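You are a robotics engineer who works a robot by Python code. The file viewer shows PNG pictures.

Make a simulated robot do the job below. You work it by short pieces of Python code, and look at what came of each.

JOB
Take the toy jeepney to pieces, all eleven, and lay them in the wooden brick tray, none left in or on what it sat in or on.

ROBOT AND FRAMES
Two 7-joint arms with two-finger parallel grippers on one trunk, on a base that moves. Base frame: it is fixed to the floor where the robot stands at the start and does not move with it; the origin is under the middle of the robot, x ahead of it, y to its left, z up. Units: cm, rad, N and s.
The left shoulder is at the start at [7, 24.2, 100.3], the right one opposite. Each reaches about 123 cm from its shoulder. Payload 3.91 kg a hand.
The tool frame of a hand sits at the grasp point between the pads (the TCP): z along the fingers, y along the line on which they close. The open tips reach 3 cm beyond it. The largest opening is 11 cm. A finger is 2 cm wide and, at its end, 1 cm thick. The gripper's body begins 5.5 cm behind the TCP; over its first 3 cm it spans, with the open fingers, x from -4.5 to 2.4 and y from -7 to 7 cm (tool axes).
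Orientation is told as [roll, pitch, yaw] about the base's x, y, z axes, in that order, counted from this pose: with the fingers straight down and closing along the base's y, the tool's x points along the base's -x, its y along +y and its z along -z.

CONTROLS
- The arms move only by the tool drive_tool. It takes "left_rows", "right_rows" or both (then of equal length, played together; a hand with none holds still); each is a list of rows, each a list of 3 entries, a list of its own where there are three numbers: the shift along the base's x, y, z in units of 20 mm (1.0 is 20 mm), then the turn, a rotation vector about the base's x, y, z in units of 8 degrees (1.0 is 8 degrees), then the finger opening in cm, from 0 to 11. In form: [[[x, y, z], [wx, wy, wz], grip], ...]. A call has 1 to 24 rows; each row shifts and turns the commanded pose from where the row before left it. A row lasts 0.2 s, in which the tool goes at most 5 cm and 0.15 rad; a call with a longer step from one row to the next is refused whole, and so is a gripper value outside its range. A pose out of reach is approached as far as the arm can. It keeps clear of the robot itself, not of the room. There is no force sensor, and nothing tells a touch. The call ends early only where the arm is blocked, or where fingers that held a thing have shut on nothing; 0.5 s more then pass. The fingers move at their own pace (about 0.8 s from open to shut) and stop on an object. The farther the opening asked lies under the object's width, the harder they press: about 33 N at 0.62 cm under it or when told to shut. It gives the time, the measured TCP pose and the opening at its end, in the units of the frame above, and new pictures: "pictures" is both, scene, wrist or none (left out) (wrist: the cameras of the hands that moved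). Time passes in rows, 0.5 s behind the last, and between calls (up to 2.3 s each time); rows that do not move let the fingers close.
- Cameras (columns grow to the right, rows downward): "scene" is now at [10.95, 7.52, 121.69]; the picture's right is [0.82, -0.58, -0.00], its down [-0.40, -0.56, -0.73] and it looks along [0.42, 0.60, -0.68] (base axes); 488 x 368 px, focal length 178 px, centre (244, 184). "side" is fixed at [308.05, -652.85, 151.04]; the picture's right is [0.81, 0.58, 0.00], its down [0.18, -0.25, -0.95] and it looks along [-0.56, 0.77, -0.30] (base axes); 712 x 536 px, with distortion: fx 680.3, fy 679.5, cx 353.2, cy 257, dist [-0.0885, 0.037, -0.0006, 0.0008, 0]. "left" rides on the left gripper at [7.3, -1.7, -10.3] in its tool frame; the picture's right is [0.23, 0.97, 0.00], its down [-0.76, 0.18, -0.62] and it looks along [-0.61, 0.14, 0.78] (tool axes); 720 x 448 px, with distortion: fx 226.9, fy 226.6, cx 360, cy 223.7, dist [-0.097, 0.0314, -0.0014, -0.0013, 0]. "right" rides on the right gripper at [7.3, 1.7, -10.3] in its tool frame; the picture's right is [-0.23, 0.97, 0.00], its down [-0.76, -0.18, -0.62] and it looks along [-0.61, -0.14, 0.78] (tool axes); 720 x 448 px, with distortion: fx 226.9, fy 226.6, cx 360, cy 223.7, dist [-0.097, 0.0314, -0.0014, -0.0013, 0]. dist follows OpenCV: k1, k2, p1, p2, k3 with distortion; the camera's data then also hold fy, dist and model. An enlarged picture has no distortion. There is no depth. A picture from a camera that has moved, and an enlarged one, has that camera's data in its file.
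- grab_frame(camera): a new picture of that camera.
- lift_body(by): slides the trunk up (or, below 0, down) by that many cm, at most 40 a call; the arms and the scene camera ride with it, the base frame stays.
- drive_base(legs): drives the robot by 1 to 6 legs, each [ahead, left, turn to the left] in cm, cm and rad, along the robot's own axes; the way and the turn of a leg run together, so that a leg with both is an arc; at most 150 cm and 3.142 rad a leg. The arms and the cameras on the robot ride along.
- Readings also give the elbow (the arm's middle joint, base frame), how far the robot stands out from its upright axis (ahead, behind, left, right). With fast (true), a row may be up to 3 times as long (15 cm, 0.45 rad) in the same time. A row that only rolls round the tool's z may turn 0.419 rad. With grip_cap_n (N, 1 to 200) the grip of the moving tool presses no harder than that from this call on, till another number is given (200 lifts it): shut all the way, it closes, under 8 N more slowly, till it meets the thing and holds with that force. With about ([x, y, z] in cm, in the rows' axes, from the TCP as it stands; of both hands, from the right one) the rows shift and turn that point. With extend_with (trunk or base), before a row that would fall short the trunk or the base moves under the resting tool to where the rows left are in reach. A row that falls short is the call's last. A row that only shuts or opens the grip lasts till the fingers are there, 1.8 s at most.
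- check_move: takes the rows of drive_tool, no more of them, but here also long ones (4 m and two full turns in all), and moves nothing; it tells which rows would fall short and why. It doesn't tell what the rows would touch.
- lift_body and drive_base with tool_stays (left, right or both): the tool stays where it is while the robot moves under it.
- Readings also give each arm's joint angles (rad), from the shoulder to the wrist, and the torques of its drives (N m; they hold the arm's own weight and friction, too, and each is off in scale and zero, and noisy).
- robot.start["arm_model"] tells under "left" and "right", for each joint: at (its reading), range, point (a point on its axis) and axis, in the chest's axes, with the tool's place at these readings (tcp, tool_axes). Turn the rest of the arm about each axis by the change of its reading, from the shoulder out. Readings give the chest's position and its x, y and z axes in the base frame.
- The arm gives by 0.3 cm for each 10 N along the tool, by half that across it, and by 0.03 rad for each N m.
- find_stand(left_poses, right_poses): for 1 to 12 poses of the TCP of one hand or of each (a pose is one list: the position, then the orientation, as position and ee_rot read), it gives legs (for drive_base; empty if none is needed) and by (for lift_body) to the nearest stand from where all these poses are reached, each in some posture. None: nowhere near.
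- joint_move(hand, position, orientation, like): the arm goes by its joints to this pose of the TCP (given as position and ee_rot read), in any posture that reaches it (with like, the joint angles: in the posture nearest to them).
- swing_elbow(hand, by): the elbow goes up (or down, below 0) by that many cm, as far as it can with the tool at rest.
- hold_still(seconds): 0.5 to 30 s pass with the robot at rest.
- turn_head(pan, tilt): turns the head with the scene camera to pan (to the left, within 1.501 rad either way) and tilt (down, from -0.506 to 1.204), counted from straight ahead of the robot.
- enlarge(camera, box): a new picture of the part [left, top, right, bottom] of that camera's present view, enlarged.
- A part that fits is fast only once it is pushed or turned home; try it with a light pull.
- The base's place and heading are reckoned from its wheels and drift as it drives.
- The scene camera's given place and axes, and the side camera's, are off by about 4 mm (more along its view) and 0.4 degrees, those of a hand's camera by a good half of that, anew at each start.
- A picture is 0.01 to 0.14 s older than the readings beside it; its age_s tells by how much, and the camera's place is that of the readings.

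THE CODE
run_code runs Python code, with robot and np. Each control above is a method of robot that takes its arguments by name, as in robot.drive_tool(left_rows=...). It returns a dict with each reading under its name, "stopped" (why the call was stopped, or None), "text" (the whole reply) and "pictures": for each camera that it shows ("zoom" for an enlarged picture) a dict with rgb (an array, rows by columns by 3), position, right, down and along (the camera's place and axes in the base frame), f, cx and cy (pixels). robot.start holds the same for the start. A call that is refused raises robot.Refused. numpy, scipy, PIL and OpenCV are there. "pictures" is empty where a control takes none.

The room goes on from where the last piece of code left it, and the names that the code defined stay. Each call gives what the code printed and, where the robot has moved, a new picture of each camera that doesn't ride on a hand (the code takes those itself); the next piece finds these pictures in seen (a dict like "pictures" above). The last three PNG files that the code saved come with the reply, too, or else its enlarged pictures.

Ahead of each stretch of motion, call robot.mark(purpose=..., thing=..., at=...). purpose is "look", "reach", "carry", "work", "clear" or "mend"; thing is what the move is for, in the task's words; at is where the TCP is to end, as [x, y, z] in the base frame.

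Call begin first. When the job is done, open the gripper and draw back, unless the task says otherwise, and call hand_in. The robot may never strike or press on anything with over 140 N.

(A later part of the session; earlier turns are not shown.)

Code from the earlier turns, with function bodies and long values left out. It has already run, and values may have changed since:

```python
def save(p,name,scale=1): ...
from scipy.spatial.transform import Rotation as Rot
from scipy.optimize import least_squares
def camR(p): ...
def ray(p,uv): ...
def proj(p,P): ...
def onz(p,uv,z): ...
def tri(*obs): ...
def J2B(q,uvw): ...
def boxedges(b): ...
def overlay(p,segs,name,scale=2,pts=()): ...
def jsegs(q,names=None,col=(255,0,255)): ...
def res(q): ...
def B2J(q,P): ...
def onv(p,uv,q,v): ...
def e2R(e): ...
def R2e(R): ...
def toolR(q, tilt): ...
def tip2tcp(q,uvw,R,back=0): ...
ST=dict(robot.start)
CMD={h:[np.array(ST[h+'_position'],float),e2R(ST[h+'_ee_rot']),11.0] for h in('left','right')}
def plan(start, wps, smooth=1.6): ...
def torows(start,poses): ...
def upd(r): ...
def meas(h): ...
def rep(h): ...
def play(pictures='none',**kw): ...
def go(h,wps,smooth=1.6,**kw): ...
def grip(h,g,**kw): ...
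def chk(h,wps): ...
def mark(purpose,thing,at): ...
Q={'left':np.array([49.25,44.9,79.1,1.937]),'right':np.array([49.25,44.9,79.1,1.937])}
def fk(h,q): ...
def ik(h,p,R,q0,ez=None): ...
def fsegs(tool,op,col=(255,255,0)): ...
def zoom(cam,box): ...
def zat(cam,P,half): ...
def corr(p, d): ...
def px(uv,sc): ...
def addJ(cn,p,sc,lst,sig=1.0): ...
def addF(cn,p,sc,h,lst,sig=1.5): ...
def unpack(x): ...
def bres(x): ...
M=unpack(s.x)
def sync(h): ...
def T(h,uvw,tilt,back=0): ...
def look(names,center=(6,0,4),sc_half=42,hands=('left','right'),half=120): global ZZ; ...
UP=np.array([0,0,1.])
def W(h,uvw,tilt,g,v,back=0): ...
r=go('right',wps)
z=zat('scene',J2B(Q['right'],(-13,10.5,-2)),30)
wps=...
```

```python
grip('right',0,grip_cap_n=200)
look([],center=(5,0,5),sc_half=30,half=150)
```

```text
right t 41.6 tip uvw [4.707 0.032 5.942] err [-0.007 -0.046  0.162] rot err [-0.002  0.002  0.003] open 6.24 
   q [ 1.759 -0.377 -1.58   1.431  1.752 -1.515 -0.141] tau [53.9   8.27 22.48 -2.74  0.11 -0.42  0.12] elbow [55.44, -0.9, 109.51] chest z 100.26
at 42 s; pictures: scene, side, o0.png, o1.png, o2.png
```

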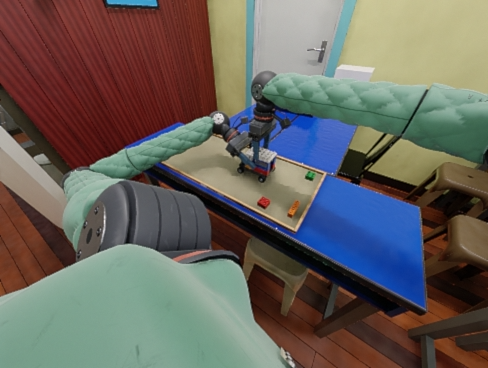

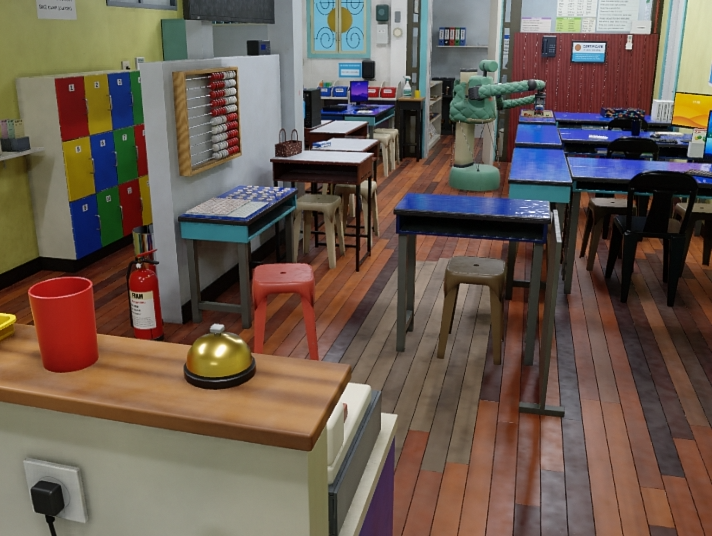

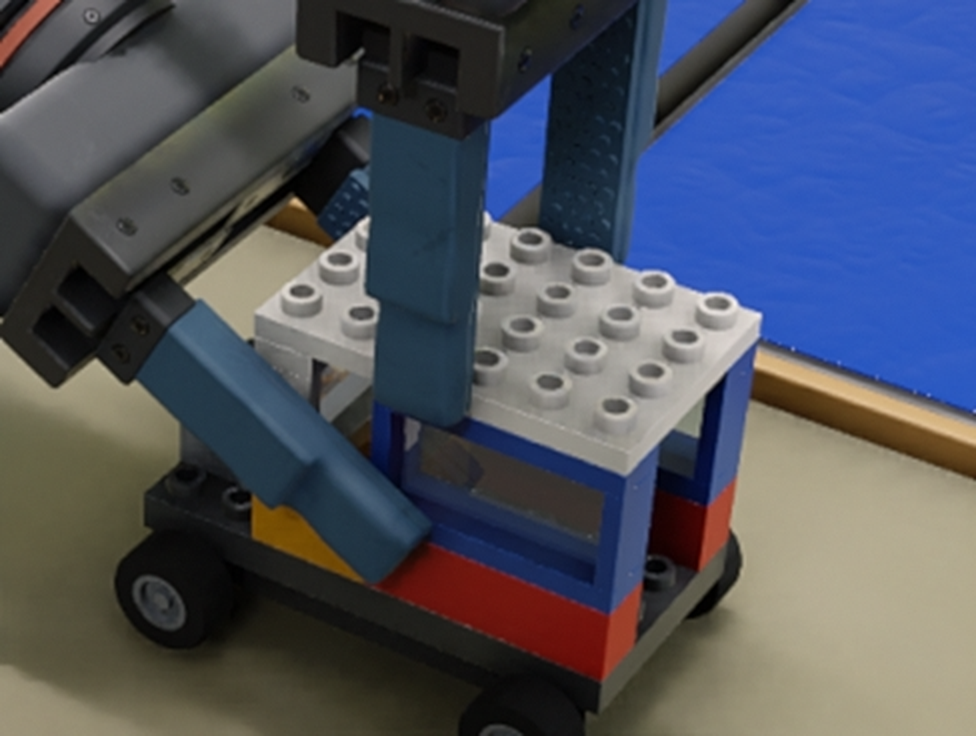

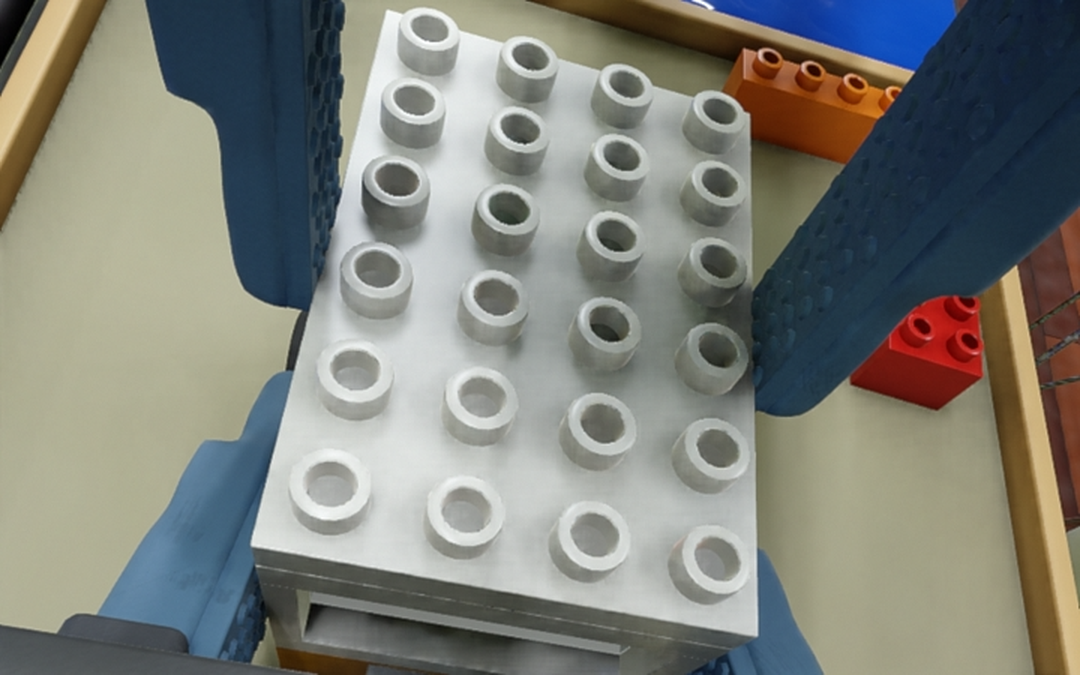

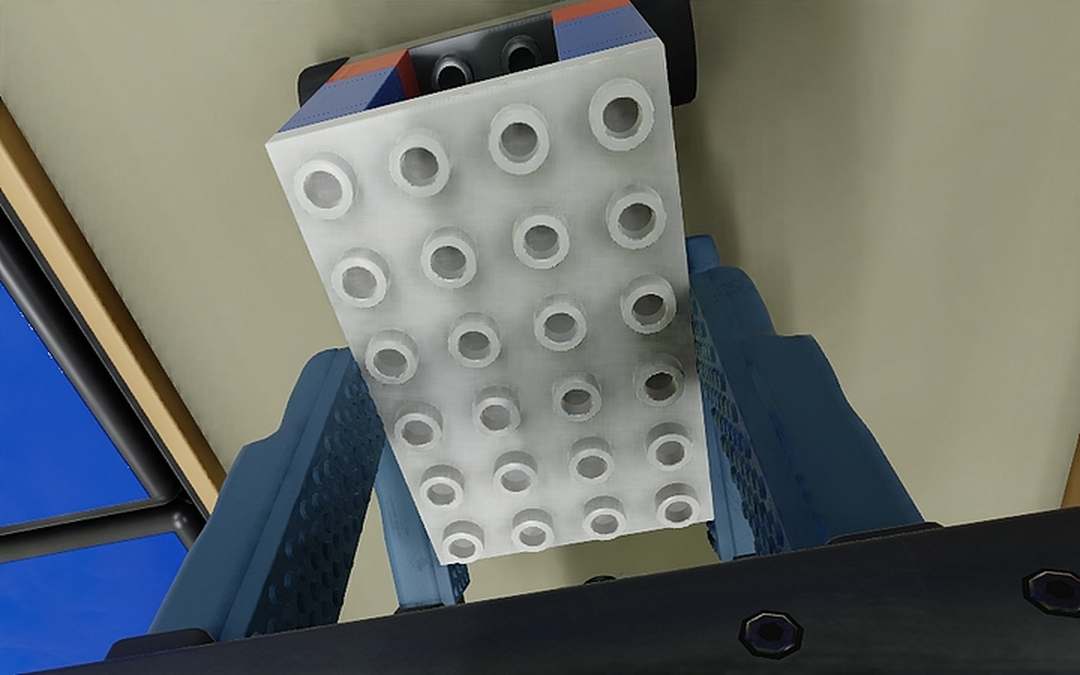

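```python
mark('work','white roof plate: pull it off the cabin',CMD['right'][0]+1.7*UP)
go('right',[(CMD['right'][0]+1.7*UP,None,0,0.3)],smooth=1); rep('left')
look(['winN','screen'],center=(5,0,5),sc_half=34,half=170)
```

```text
right t 43.6 tip uvw [4.825 0.021 7.252] err [-0.027  0.054 -0.228] rot err [0.003 0.006 0.001] open 6.24 
   q [ 1.773 -0.374 -1.567  1.431  1.766 -1.517 -0.141] tau [60.56 12.11 32.98 -5.01  0.6  -0.63 -0.15] elbow [55.11, -1.16, 110.22] chest z 100.39
left t 43.6 tip uvw [ 4.919 -0.032  2.014] err [ 0.048 -0.013  0.412] rot err [-0.001 -0.001 -0.003] open 6.35 
   q [ 2.379  2.091 -2.255  2.192  2.173 -1.236  2.096] tau [ -4.81 -26.44   9.51  -0.36  -1.43  -1.79   0.28] elbow [-8.06, 72.75, 81.24] chest z 100.39
at 44 s; pictures: scene, side, o0.png, o1.png, o2.png
```

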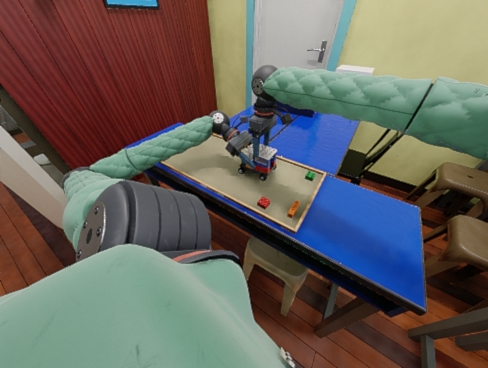

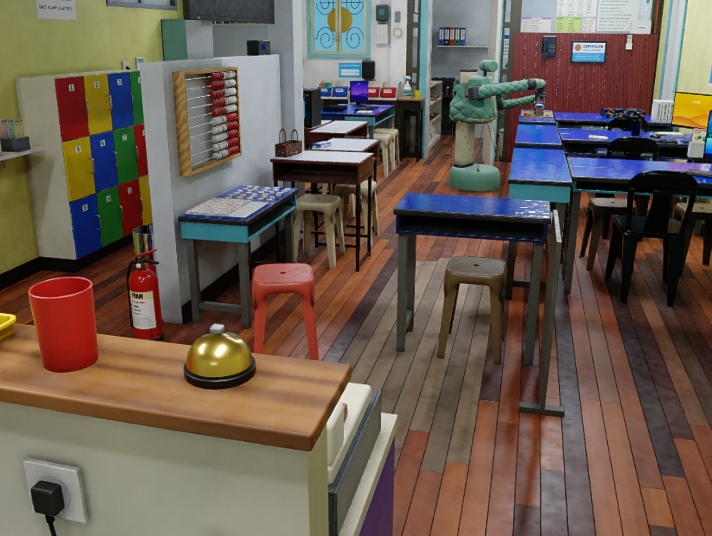

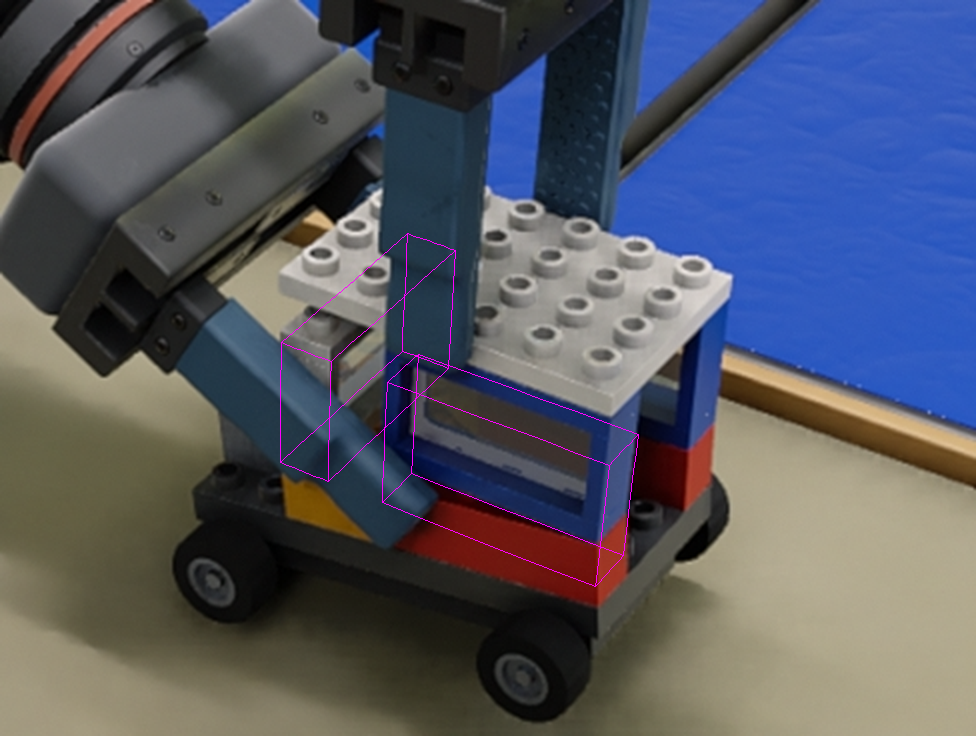

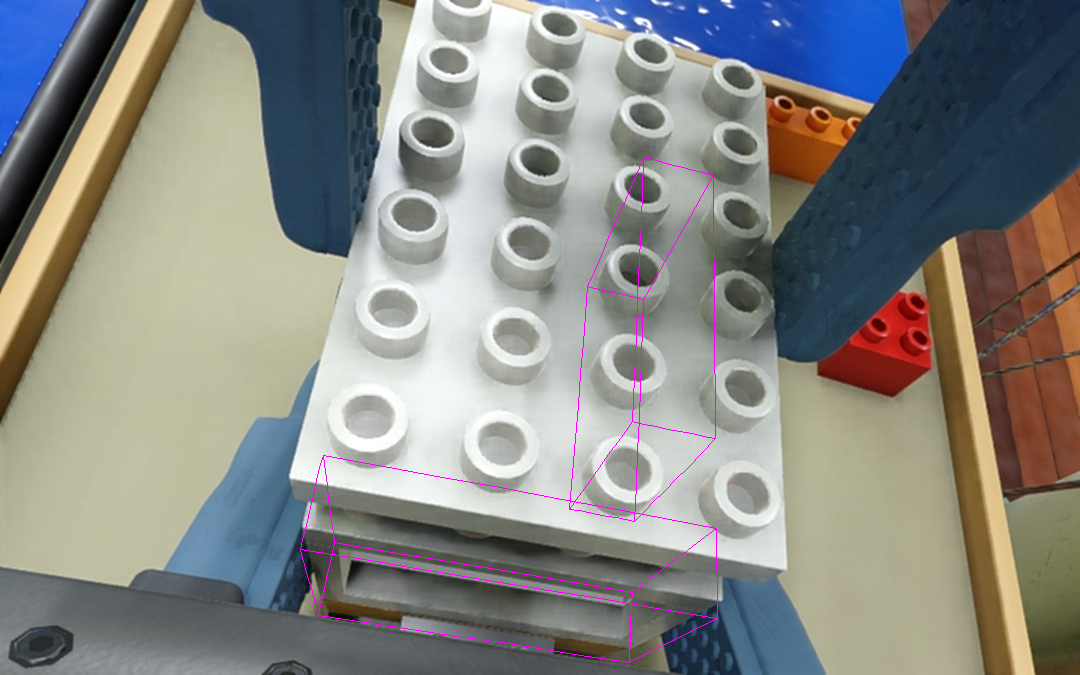

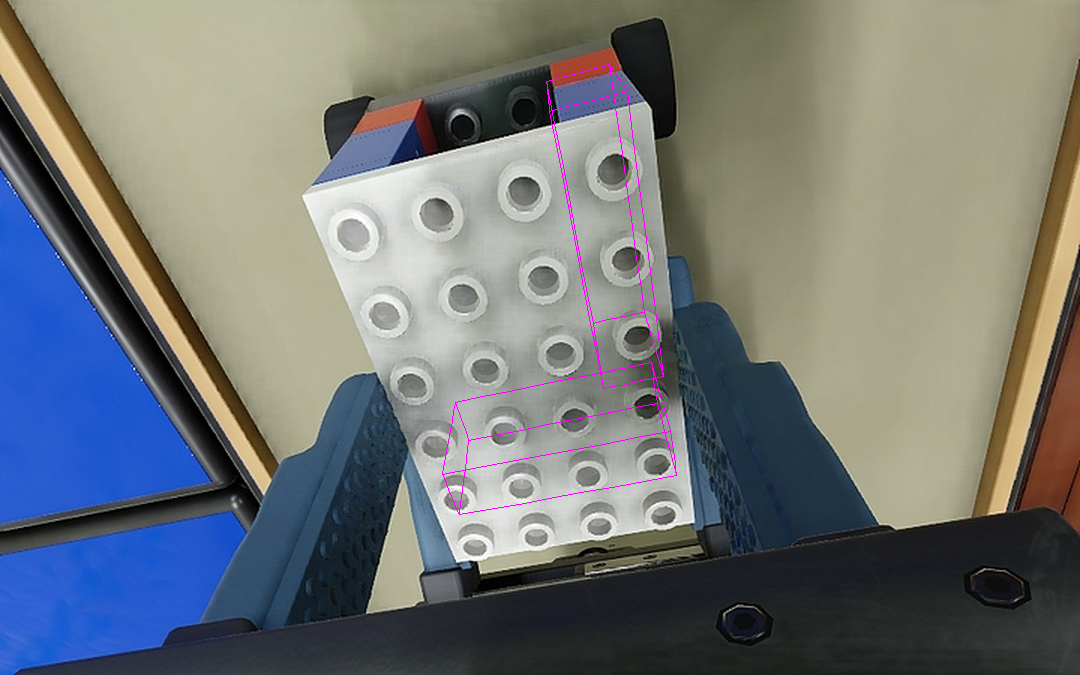

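```python
z=zat('scene',J2B(Q['right'],(5,0,3)),22); save(z,'o0.png',2.5); Zs=z
z=zoom('side',[525,98,555,120]); save(z,'o1.png',1.5)
z=zat('right',J2B(Q['right'],(0,0,3)),75); save(z,'o2.png',1.5); Zr=z
def jac(h):
    q=np.array(ST[h+'_joint angles']);p,R,_=fk(h,q);J=np.zeros((6,7))
    for i in range(7):
        d=q.copy();d[i]+=1e-4;p2,R2,_=fk(h,d);J[:3,i]=(p2-p)/1e-4/100;J[3:,i]=Rot.from_matrix(R2@R.T).as_rotvec()/1e-4
    return J
def force(h,tau0):
    J=jac(h);d=np.array(ST[h+'_joint torques'])-tau0;w=1/np.array([1.5,1.5,1.5,.7,.25,.25,.15])
    A=np.r_[J.T*w[:,None],np.c_[np.zeros((3,3)),np.eye(3)/.4]];F=np.linalg.lstsq(A,np.r_[d*w,0,0,0],rcond=None)[0]
    c,s=np.cos(Q[h][3]),np.sin(Q[h][3]);Rz=np.array([[c,s,0],[-s,c,0],[0,0,1]]);return Rz@F[:3],Rz@F[3:]
print(force('right',np.array([53.4,8.9,24.5,-2.7,.2,-.2,0])),force('left',np.array([1.8,-27.7,15.8,1.45,.55,-.1,.05])))
```

```text
(array([-1.913,  0.011, 18.052]), array([0.338, 0.026, 0.115])) (array([  0.311,   0.923, -14.69 ]), array([ 0.236, -0.221, -0.023]))
at 44 s; pictures: o0.png, o1.png, o2.png
```

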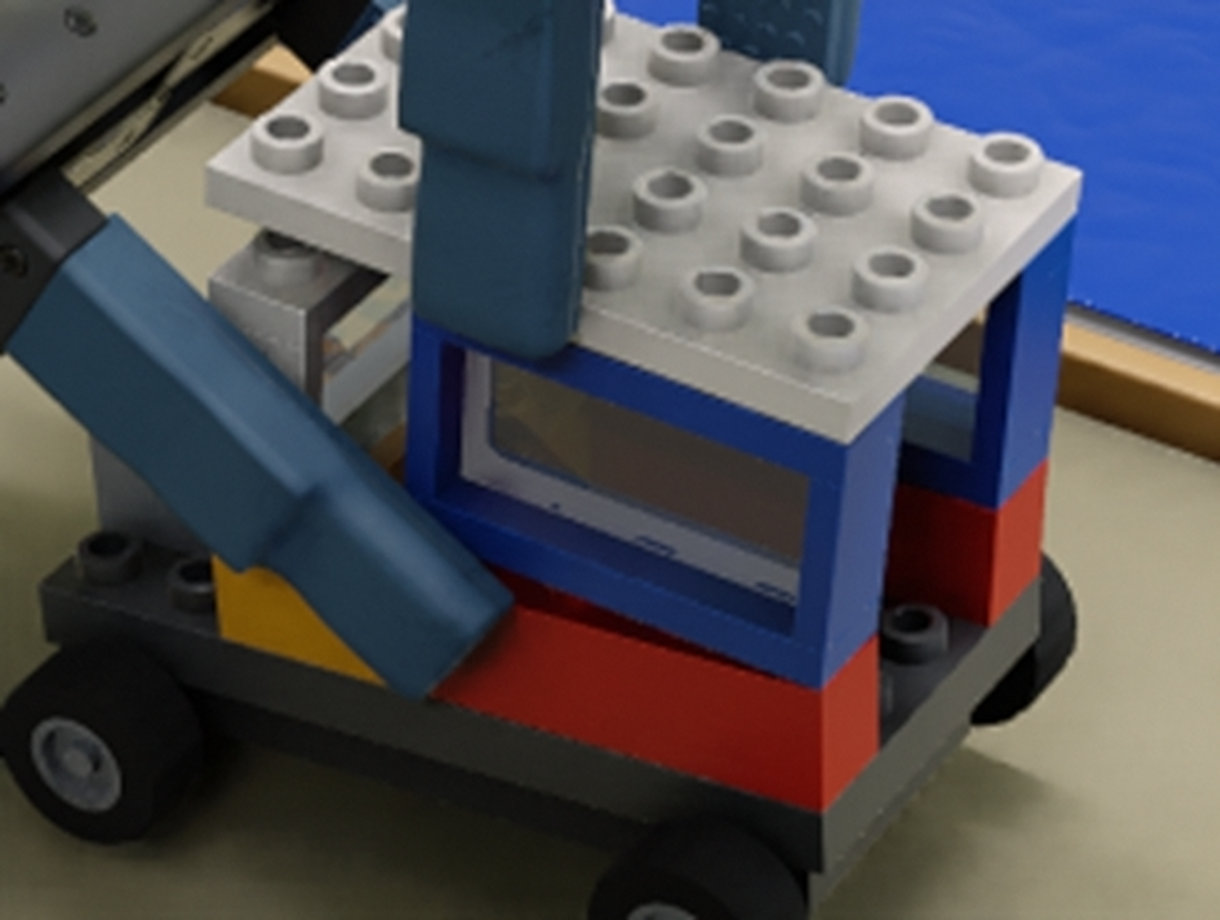

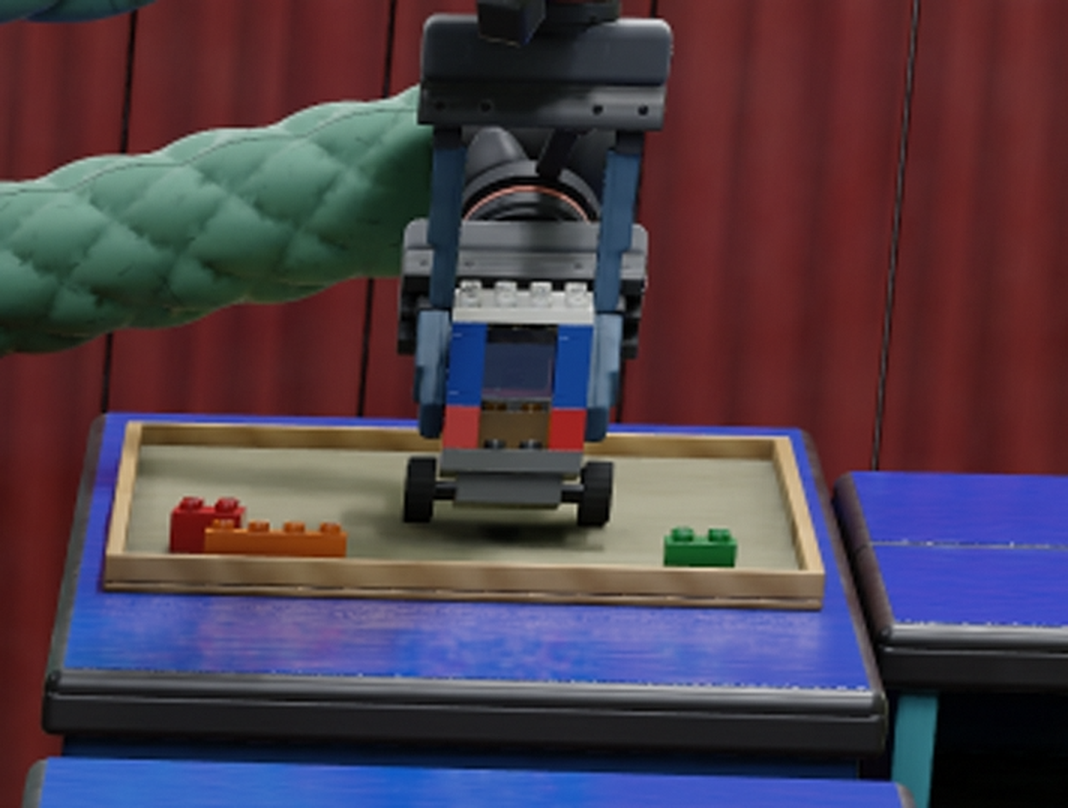

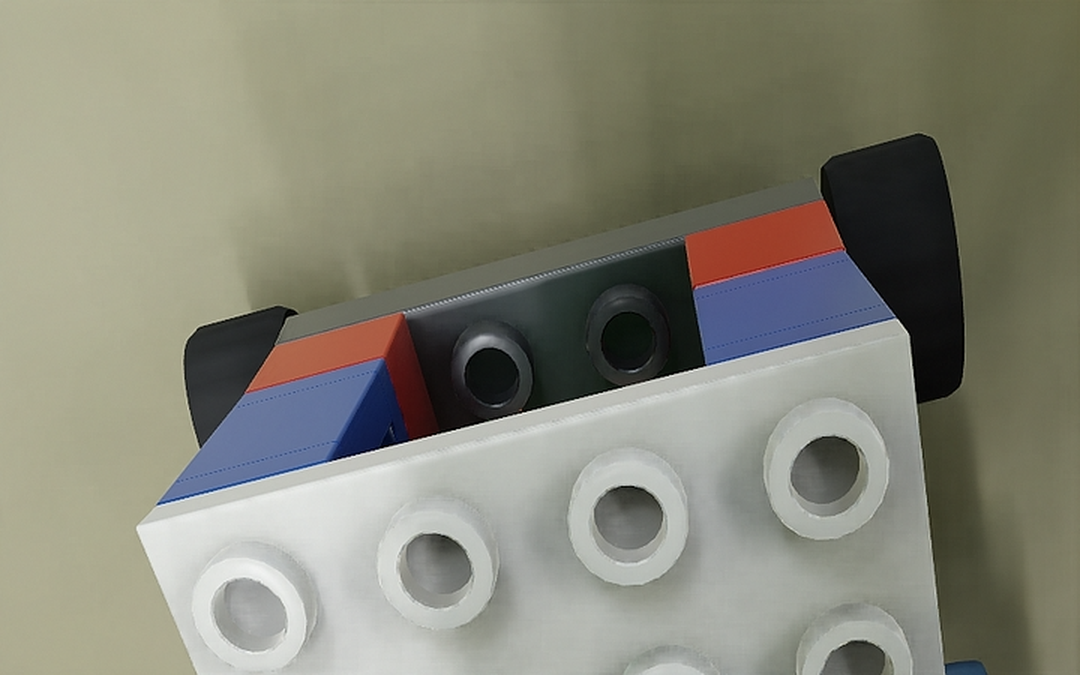

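```python
z=zat('scene',J2B(Q['right'],(4,3.2,7.2)),9); save(z,'o0.png',2.5); Zs2=z; print(z['f'])
z=zat('right',J2B(Q['right'],(4,0,7.5)),125); save(z,'o1.png',2); Zr2=z
z=zat('left',J2B(Q['right'],(7,0,6)),170); save(z,'o2.png',2); Zl2=z
```

```text
2851.3
at 44 s; pictures: o0.png, o1.png, o2.png
```

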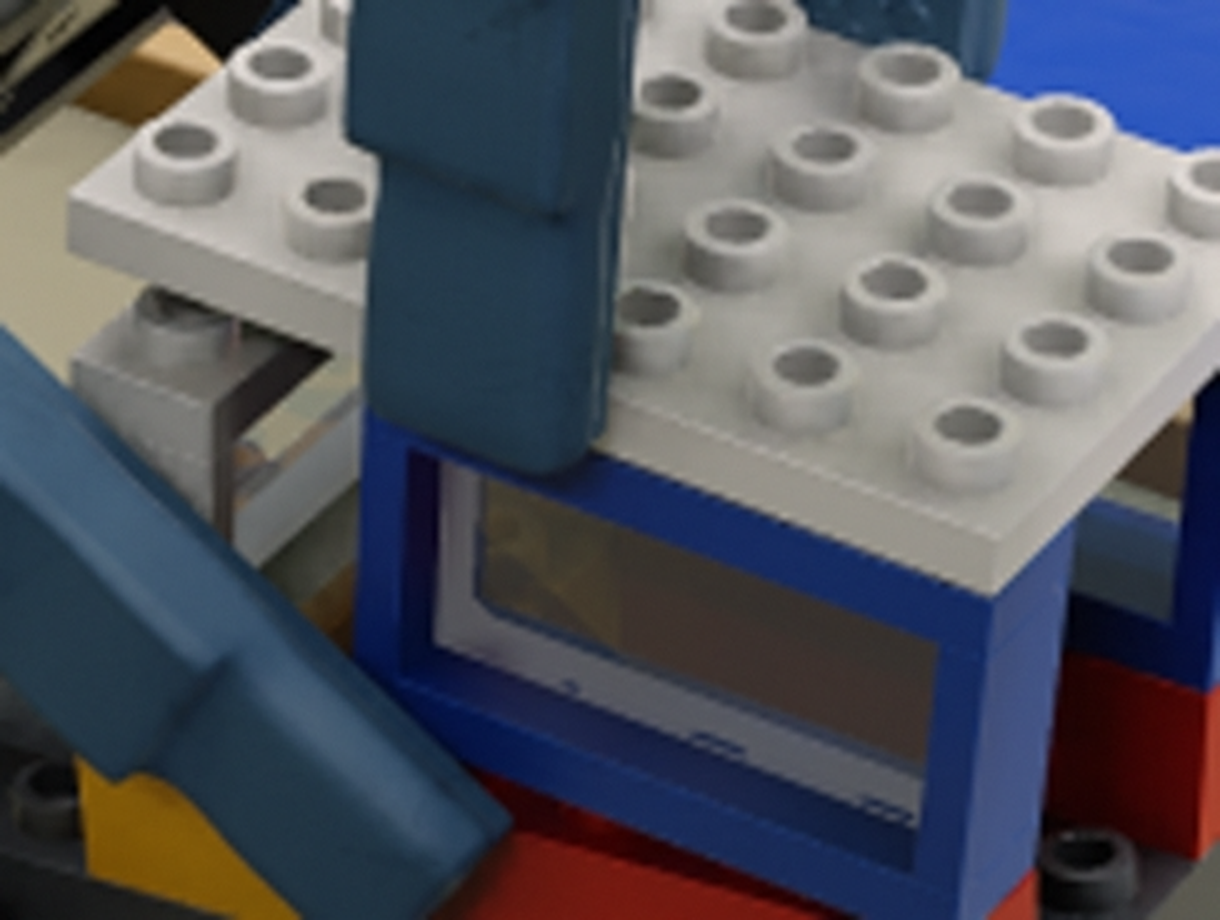

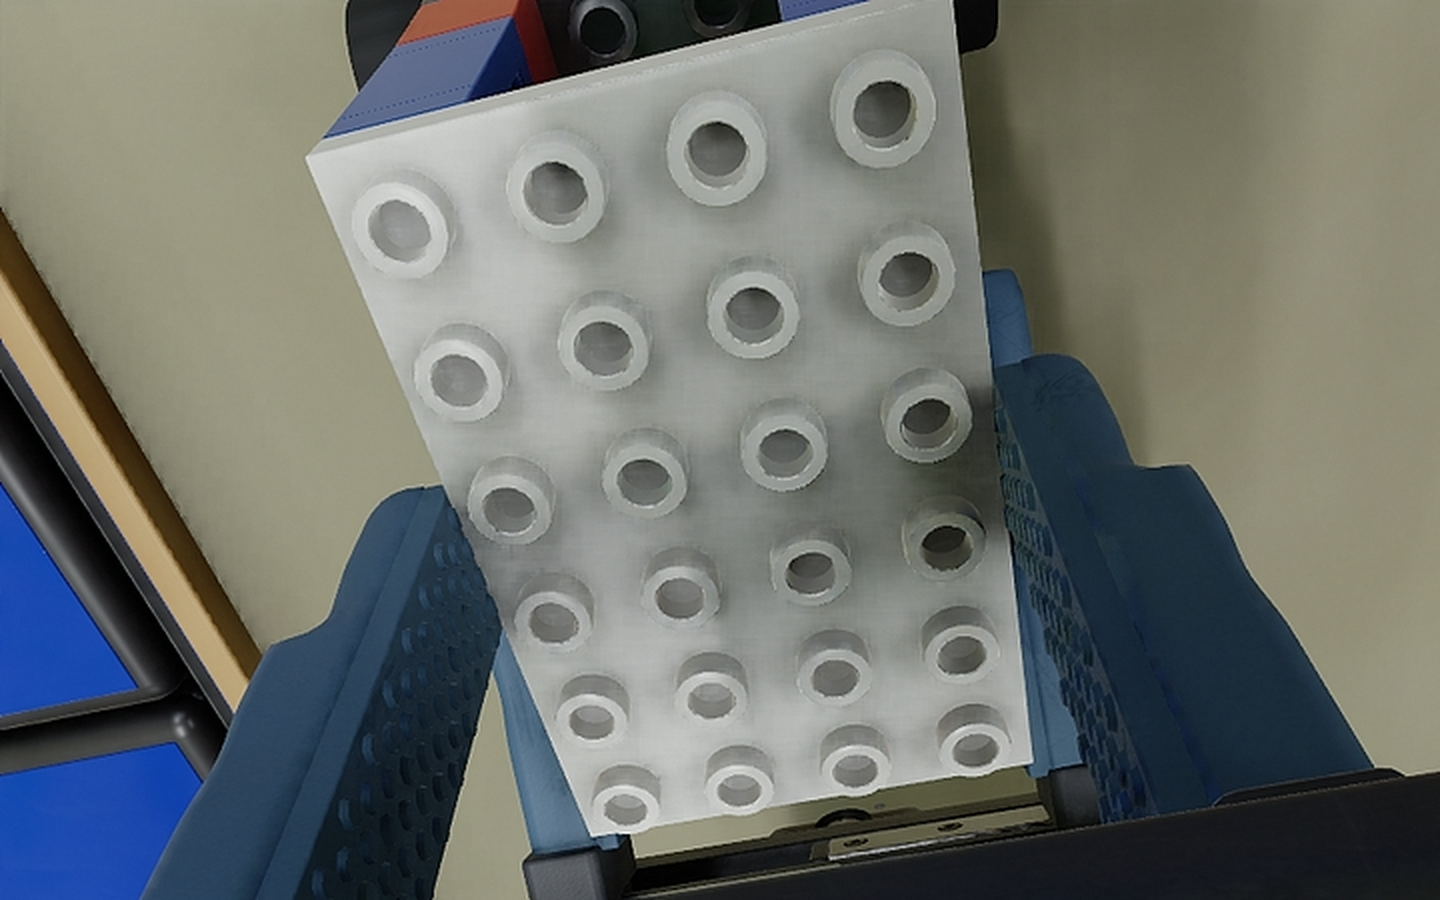

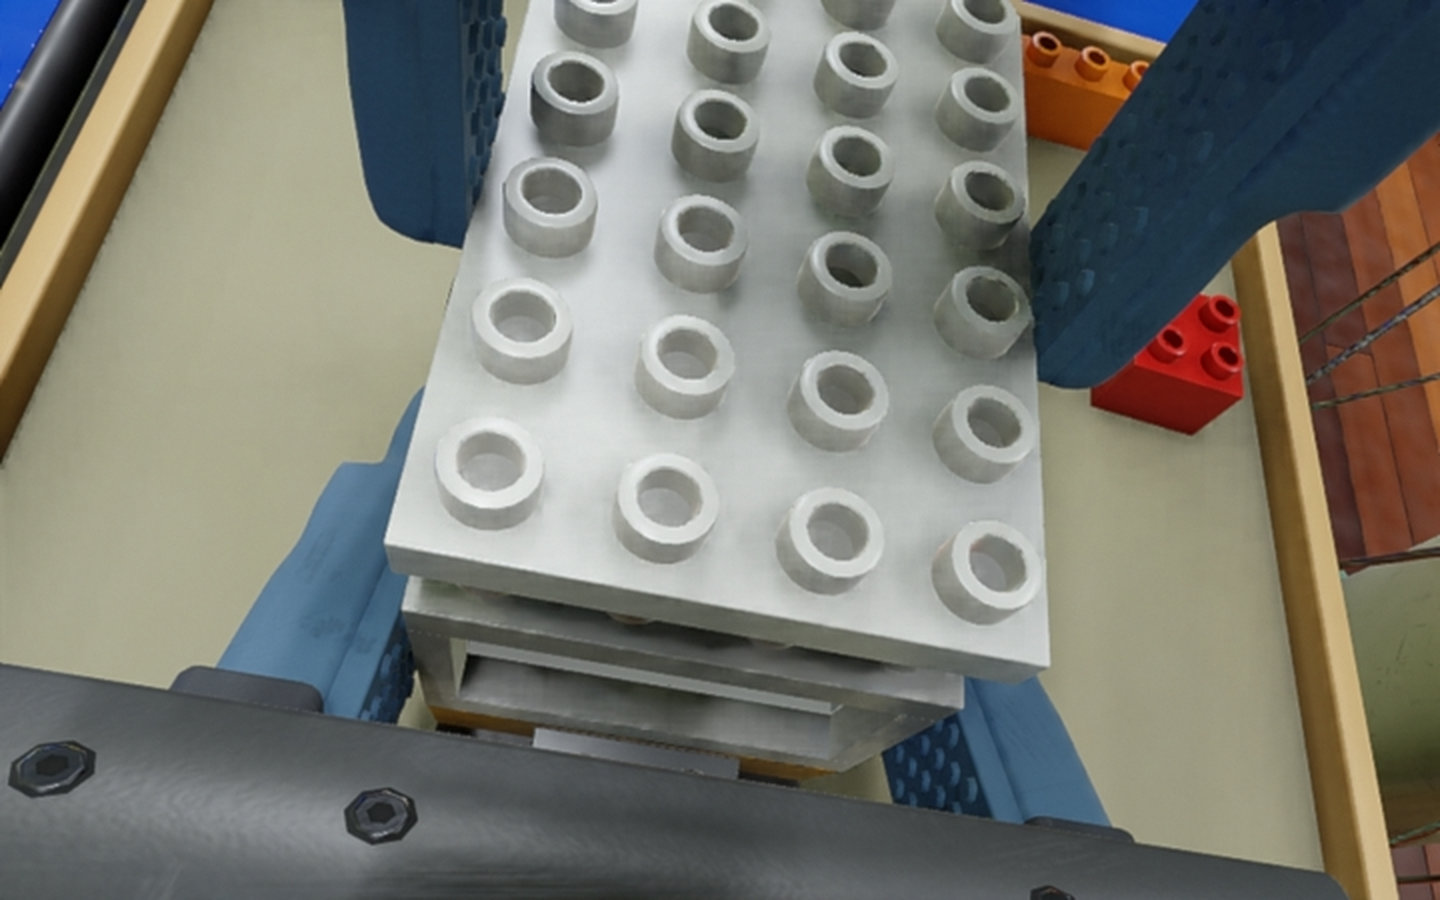

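```python
Sc=corr(Zs,M['scene'])
for n,uv in dict(hinge=(820,686),redbot=(822,810),redfront=(430,698),yelbot=(221,636),platefront=(42,582),roofrear=(848,440),rooffront=(207,207),scrTopF=(209,283),scrTopR=(308,314)).items():
    print(n,onv(Sc,px(uv,2.5),Q['right'],3.13))
Lc=corr(Zl2,M['left'])
def pnp(cam,pts,sc,x0=None):
    P=np.array([p for p,_ in pts],float);uv=np.array([px(u,sc) for _,u in pts]);c=P.mean(0)
    def f(x): return (proj(cam,J2B(Q['right'],Rot.from_rotvec(x[3:]).apply(P-c)+c+x[:3]))-uv).ravel()
    s=least_squares(f,np.zeros(6));return s.x[:3],np.degrees(s.x[3:]),s.fun.std()
print('screen',pnp(Lc,[((9.47,-3.13,5.66),(403,608)),((9.47,3.13,5.66),(963,707)),((9.47,-3.13,1.89),(428,704)),((9.47,3.13,1.89),(835,769))],2))
print('roof',pnp(corr(Zr2,M['right']),[((.04,-3.13,6.33),(306,156)),((9.47,-3.13,6.33),(591,836)),((9.47,3.13,6.33),(1030,763)),((.79,2.38,6.72),(885,114)),((.79,-2.38,6.72),(399,231)),((8.72,2.38,6.72),(975,745))],2))
```

```text
hinge [0.131 3.13  3.258]
redbot [-0.099  3.13   1.305]
redfront [5.849 3.13  0.557]
yelbot [9.244 3.13  0.171]
platefront [12.285  3.13  -0.159]
roofrear [0.138 3.13  7.087]
rooffront [9.53  3.13  7.084]
scrTopF [9.49  3.13  5.925]
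scrTopR [7.948 3.13  6.013]
screen (array([-0.294, -0.015,  0.117]), array([-0.767,  0.431, -0.129]), np.float64(1.129366479813952))
roof (array([-0.01 ,  0.145,  1.256]), array([-0.411, -0.105, -0.432]), np.float64(0.6622431499300202))
at 44 s; pictures: none, as the robot has not moved
```

```python
def Vax(): return np.array([-np.sin(Q['right'][3]),np.cos(Q['right'][3]),0])
def Uax(): return np.array([np.cos(Q['right'][3]),np.sin(Q['right'][3]),0])
def arc(h,piv,deg,shift,n,g=0,axis=None):
    axis=Vax() if axis is None else axis; out=[]
    for s in np.linspace(0,1,n+1)[1:]:
        Rr=Rot.from_rotvec(axis*np.radians(deg*s)).as_matrix()
        out.append([piv+Rr@(CMD[h][0]-piv)+np.array(shift)*s,Rr@CMD[h][1],g])
    return out
piv=J2B(Q['right'],[0.05,0,3.55])[0]
ps=arc('right',piv,-13,-0.6*UP,6)
mark('work','white roof with both blue windows: peel them off the red bricks',ps[-1][0])
play(right=ps); rep('left')
TL0=np.array([1.8,-27.7,15.8,1.45,.55,-.1,.05]); print(force('left',TL0))
look([],center=(5,0,4),sc_half=28,half=170)
```

```text
right t 45.3 tip uvw [3.688 0.099 7.93 ] err [-0.067 -0.091  0.093] rot err [0.001 0.001 0.001] open 6.24 
   q [ 1.7   -0.267 -1.513  1.546  1.716 -1.367 -0.126] tau [55.82  5.28 26.95 -0.91  0.47 -0.14 -0.18] elbow [57.58, -6.46, 107.06] chest z 100.21
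left t 45.3 tip uvw [4.88  0.082 1.604] err [-0.042 -0.103  0.022] rot err [ 0.007  0.003 -0.002] open 6.3 
   q [ 2.375  2.091 -2.258  2.194  2.164 -1.236  2.094] tau [  3.21 -27.24  16.29   3.26   0.59  -0.34   0.01] elbow [-8.08, 72.63, 81.47] chest z 100.21
(array([-1.26,  2.4 ,  1.08]), array([-0.136, -0.235,  0.103]))
at 45 s; pictures: scene, side, o0.png, o1.png, o2.png
```

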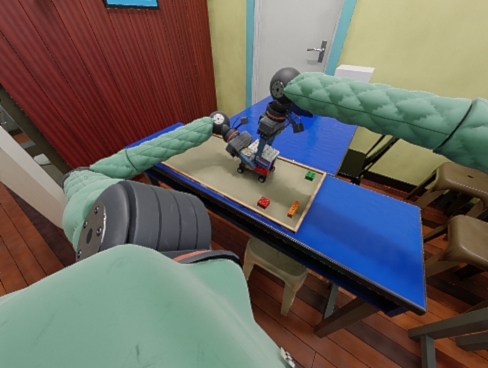

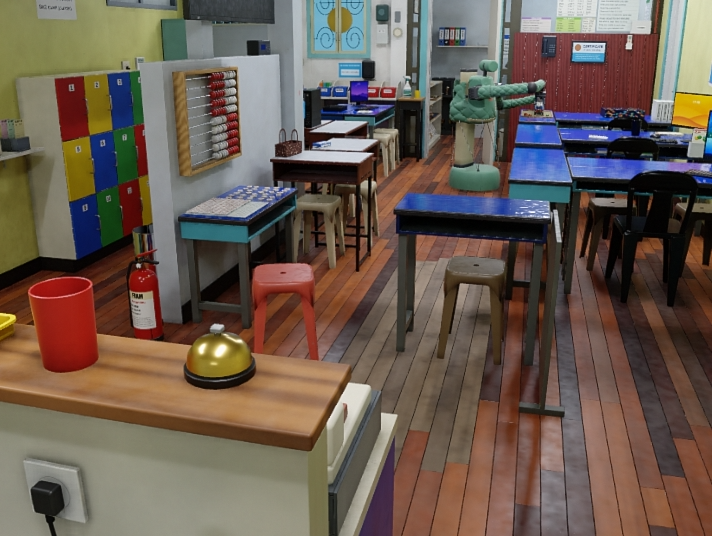

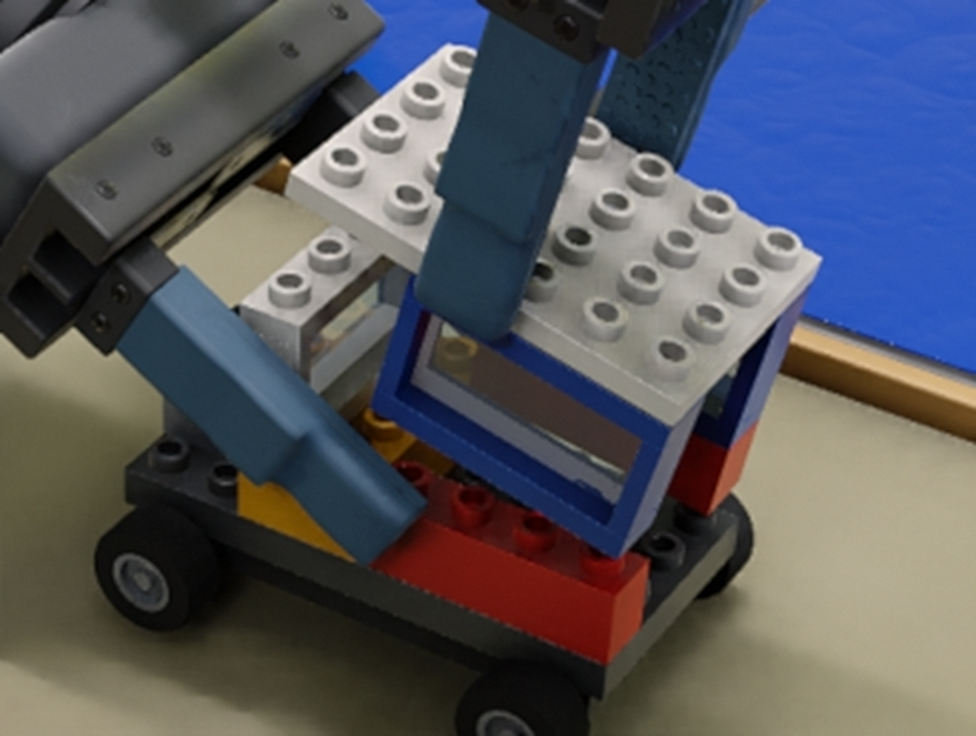

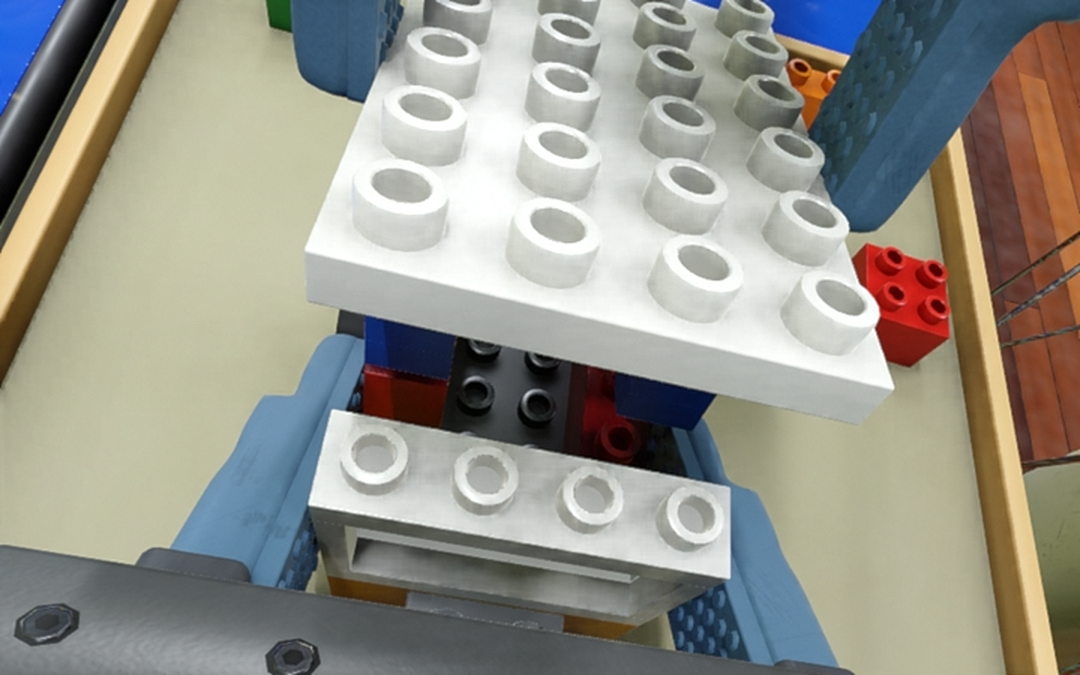

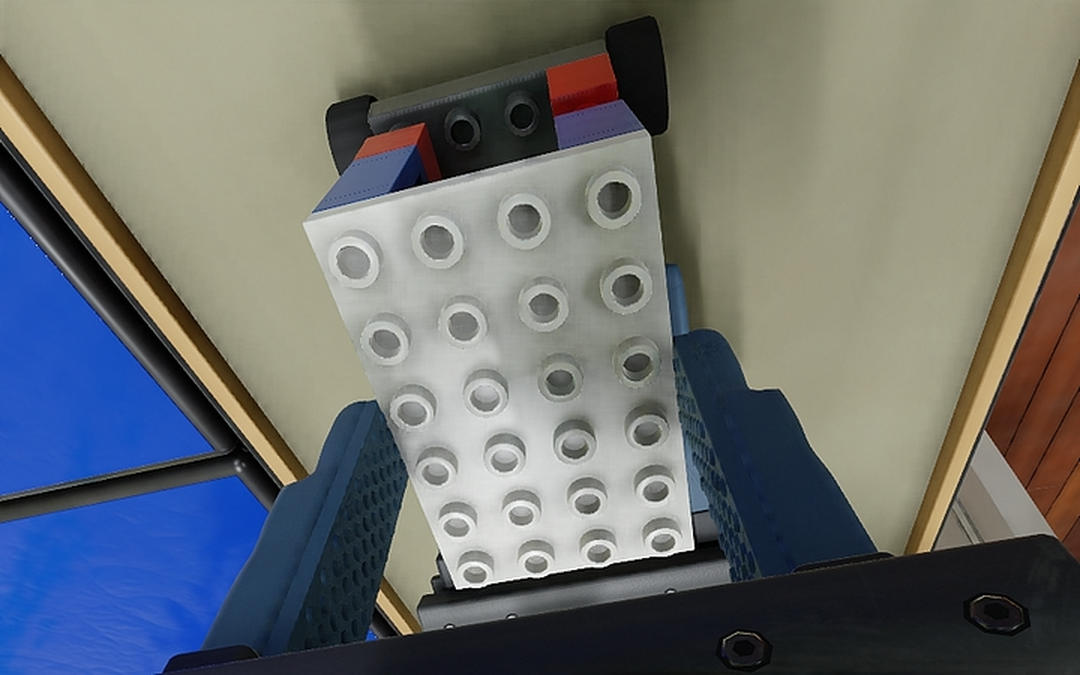

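```python
tgt=CMD['right'][0]-3.0*CMD['right'][1][:,2]
mark('work','white roof with blue windows and a red brick: lift them clear of the chassis',tgt)
go('right',[(tgt,None,0,0.7)],smooth=1.2); rep('left')
look(['screen','redN'],center=(5,0,5),sc_half=32,half=170)
RA=Rot.from_rotvec(Vax()*np.radians(-40)).as_matrix()@Rot.from_rotvec(UP*-np.pi/2).as_matrix()@toolR(Q['right'],0)
pA=tip2tcp(Q['right'],[3,-1.6,16],RA)
chk('right',[(pA,RA)]); print(ik('right',pA,RA,np.array(ST['right_joint angles'])))
q=np.array(ST['left_joint angles'])
for uvw,t in(([12,0,20],50),([4,0,9],50),([24,0,-3],0),([30,-7,-3],0),([24,9,-3],0),([22,0,-1.6],60),([7.2,0,-.85],60)):
    print(uvw,t,ik('left',*T('left',uvw,t),q))
chk('left',[T('left',[12,0,20],50),T('left',[4,0,9],50),T('left',[24,0,-3],0),T('left',[30,-7,-3],0),T('left',[24,9,-3],0)])
```

```text
right t 46.8 tip uvw [ 3.054 -0.054 10.738] err [ 0.058  0.008 -0.021] rot err [-0.001  0.001  0.001] open 6.24 
   q [ 1.733 -0.255 -1.485  1.546  1.749 -1.391 -0.131] tau [56.15  7.47 26.52 -1.22  0.43 -0.09  0.01] elbow [57.47, -7.1, 108.79] chest z 100.23
left t 46.8 tip uvw [4.9   0.058 1.621] err [-0.032 -0.073  0.032] rot err [0.003 0.003 0.   ] open 6.3 
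   q [ 2.377  2.089 -2.257  2.194  2.166 -1.236  2.098] tau [  3.64 -28.64  18.02   0.96   0.83   0.03   0.19] elbow [-8.43, 72.67, 81.06] chest z 100.23
every row is in reach
(array([ 1.702, -0.106, -1.477,  1.621,  1.869, -0.959,  1.321]), np.float64(0.0002059605586964345), array([ 59.524, -14.729, 107.865]))
[12, 0, 20] 50 (array([ 2.454,  1.954, -1.922,  2.092,  2.248, -1.578,  2.348]), np.float64(5.170929263932939e-05), array([-3.094, 75.812, 86.22 ]))
[4, 0, 9] 50 (array([ 2.387,  1.966, -2.132,  2.218,  2.118, -1.325,  2.296]), np.float64(3.0012195497437456e-05), array([-4.132, 75.473, 85.749]))
[24, 0, -3] 0 (array([ 2.146,  1.979, -2.024,  2.184,  1.438, -1.767,  2.185]), np.float64(7.202902341543937e-05), array([-7.858, 75.321, 88.775]))
[30, -7, -3] 0 (array([ 2.17 ,  1.906, -2.049,  1.971,  1.433, -1.733,  2.042]), np.float64(6.648517284920175e-05), array([-4.477, 76.513, 90.469]))
[24, 9, -3] 0 (array([ 2.058,  2.14 , -1.912,  2.35 ,  1.44 , -1.807,  2.182]), np.float64(7.840790525233626e-05), array([-15.866,  71.798,  86.783]))
[22, 0, -1.6] 60 (array([ 2.334,  2.195, -2.134,  1.917,  2.224, -1.535,  1.852]), np.float64(4.8976003279264847e-05), array([-12.901,  70.062,  78.635]))
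[7.2, 0, -0.85] 60 (array([ 2.372,  2.114, -2.289,  2.133,  2.169, -1.261,  2.019]), np.float64(1.259848556656409e-05), array([-9.315, 72.076, 80.083]))
every row is in reach
at 47 s; pictures: scene, side, o0.png, o1.png, o2.png
```

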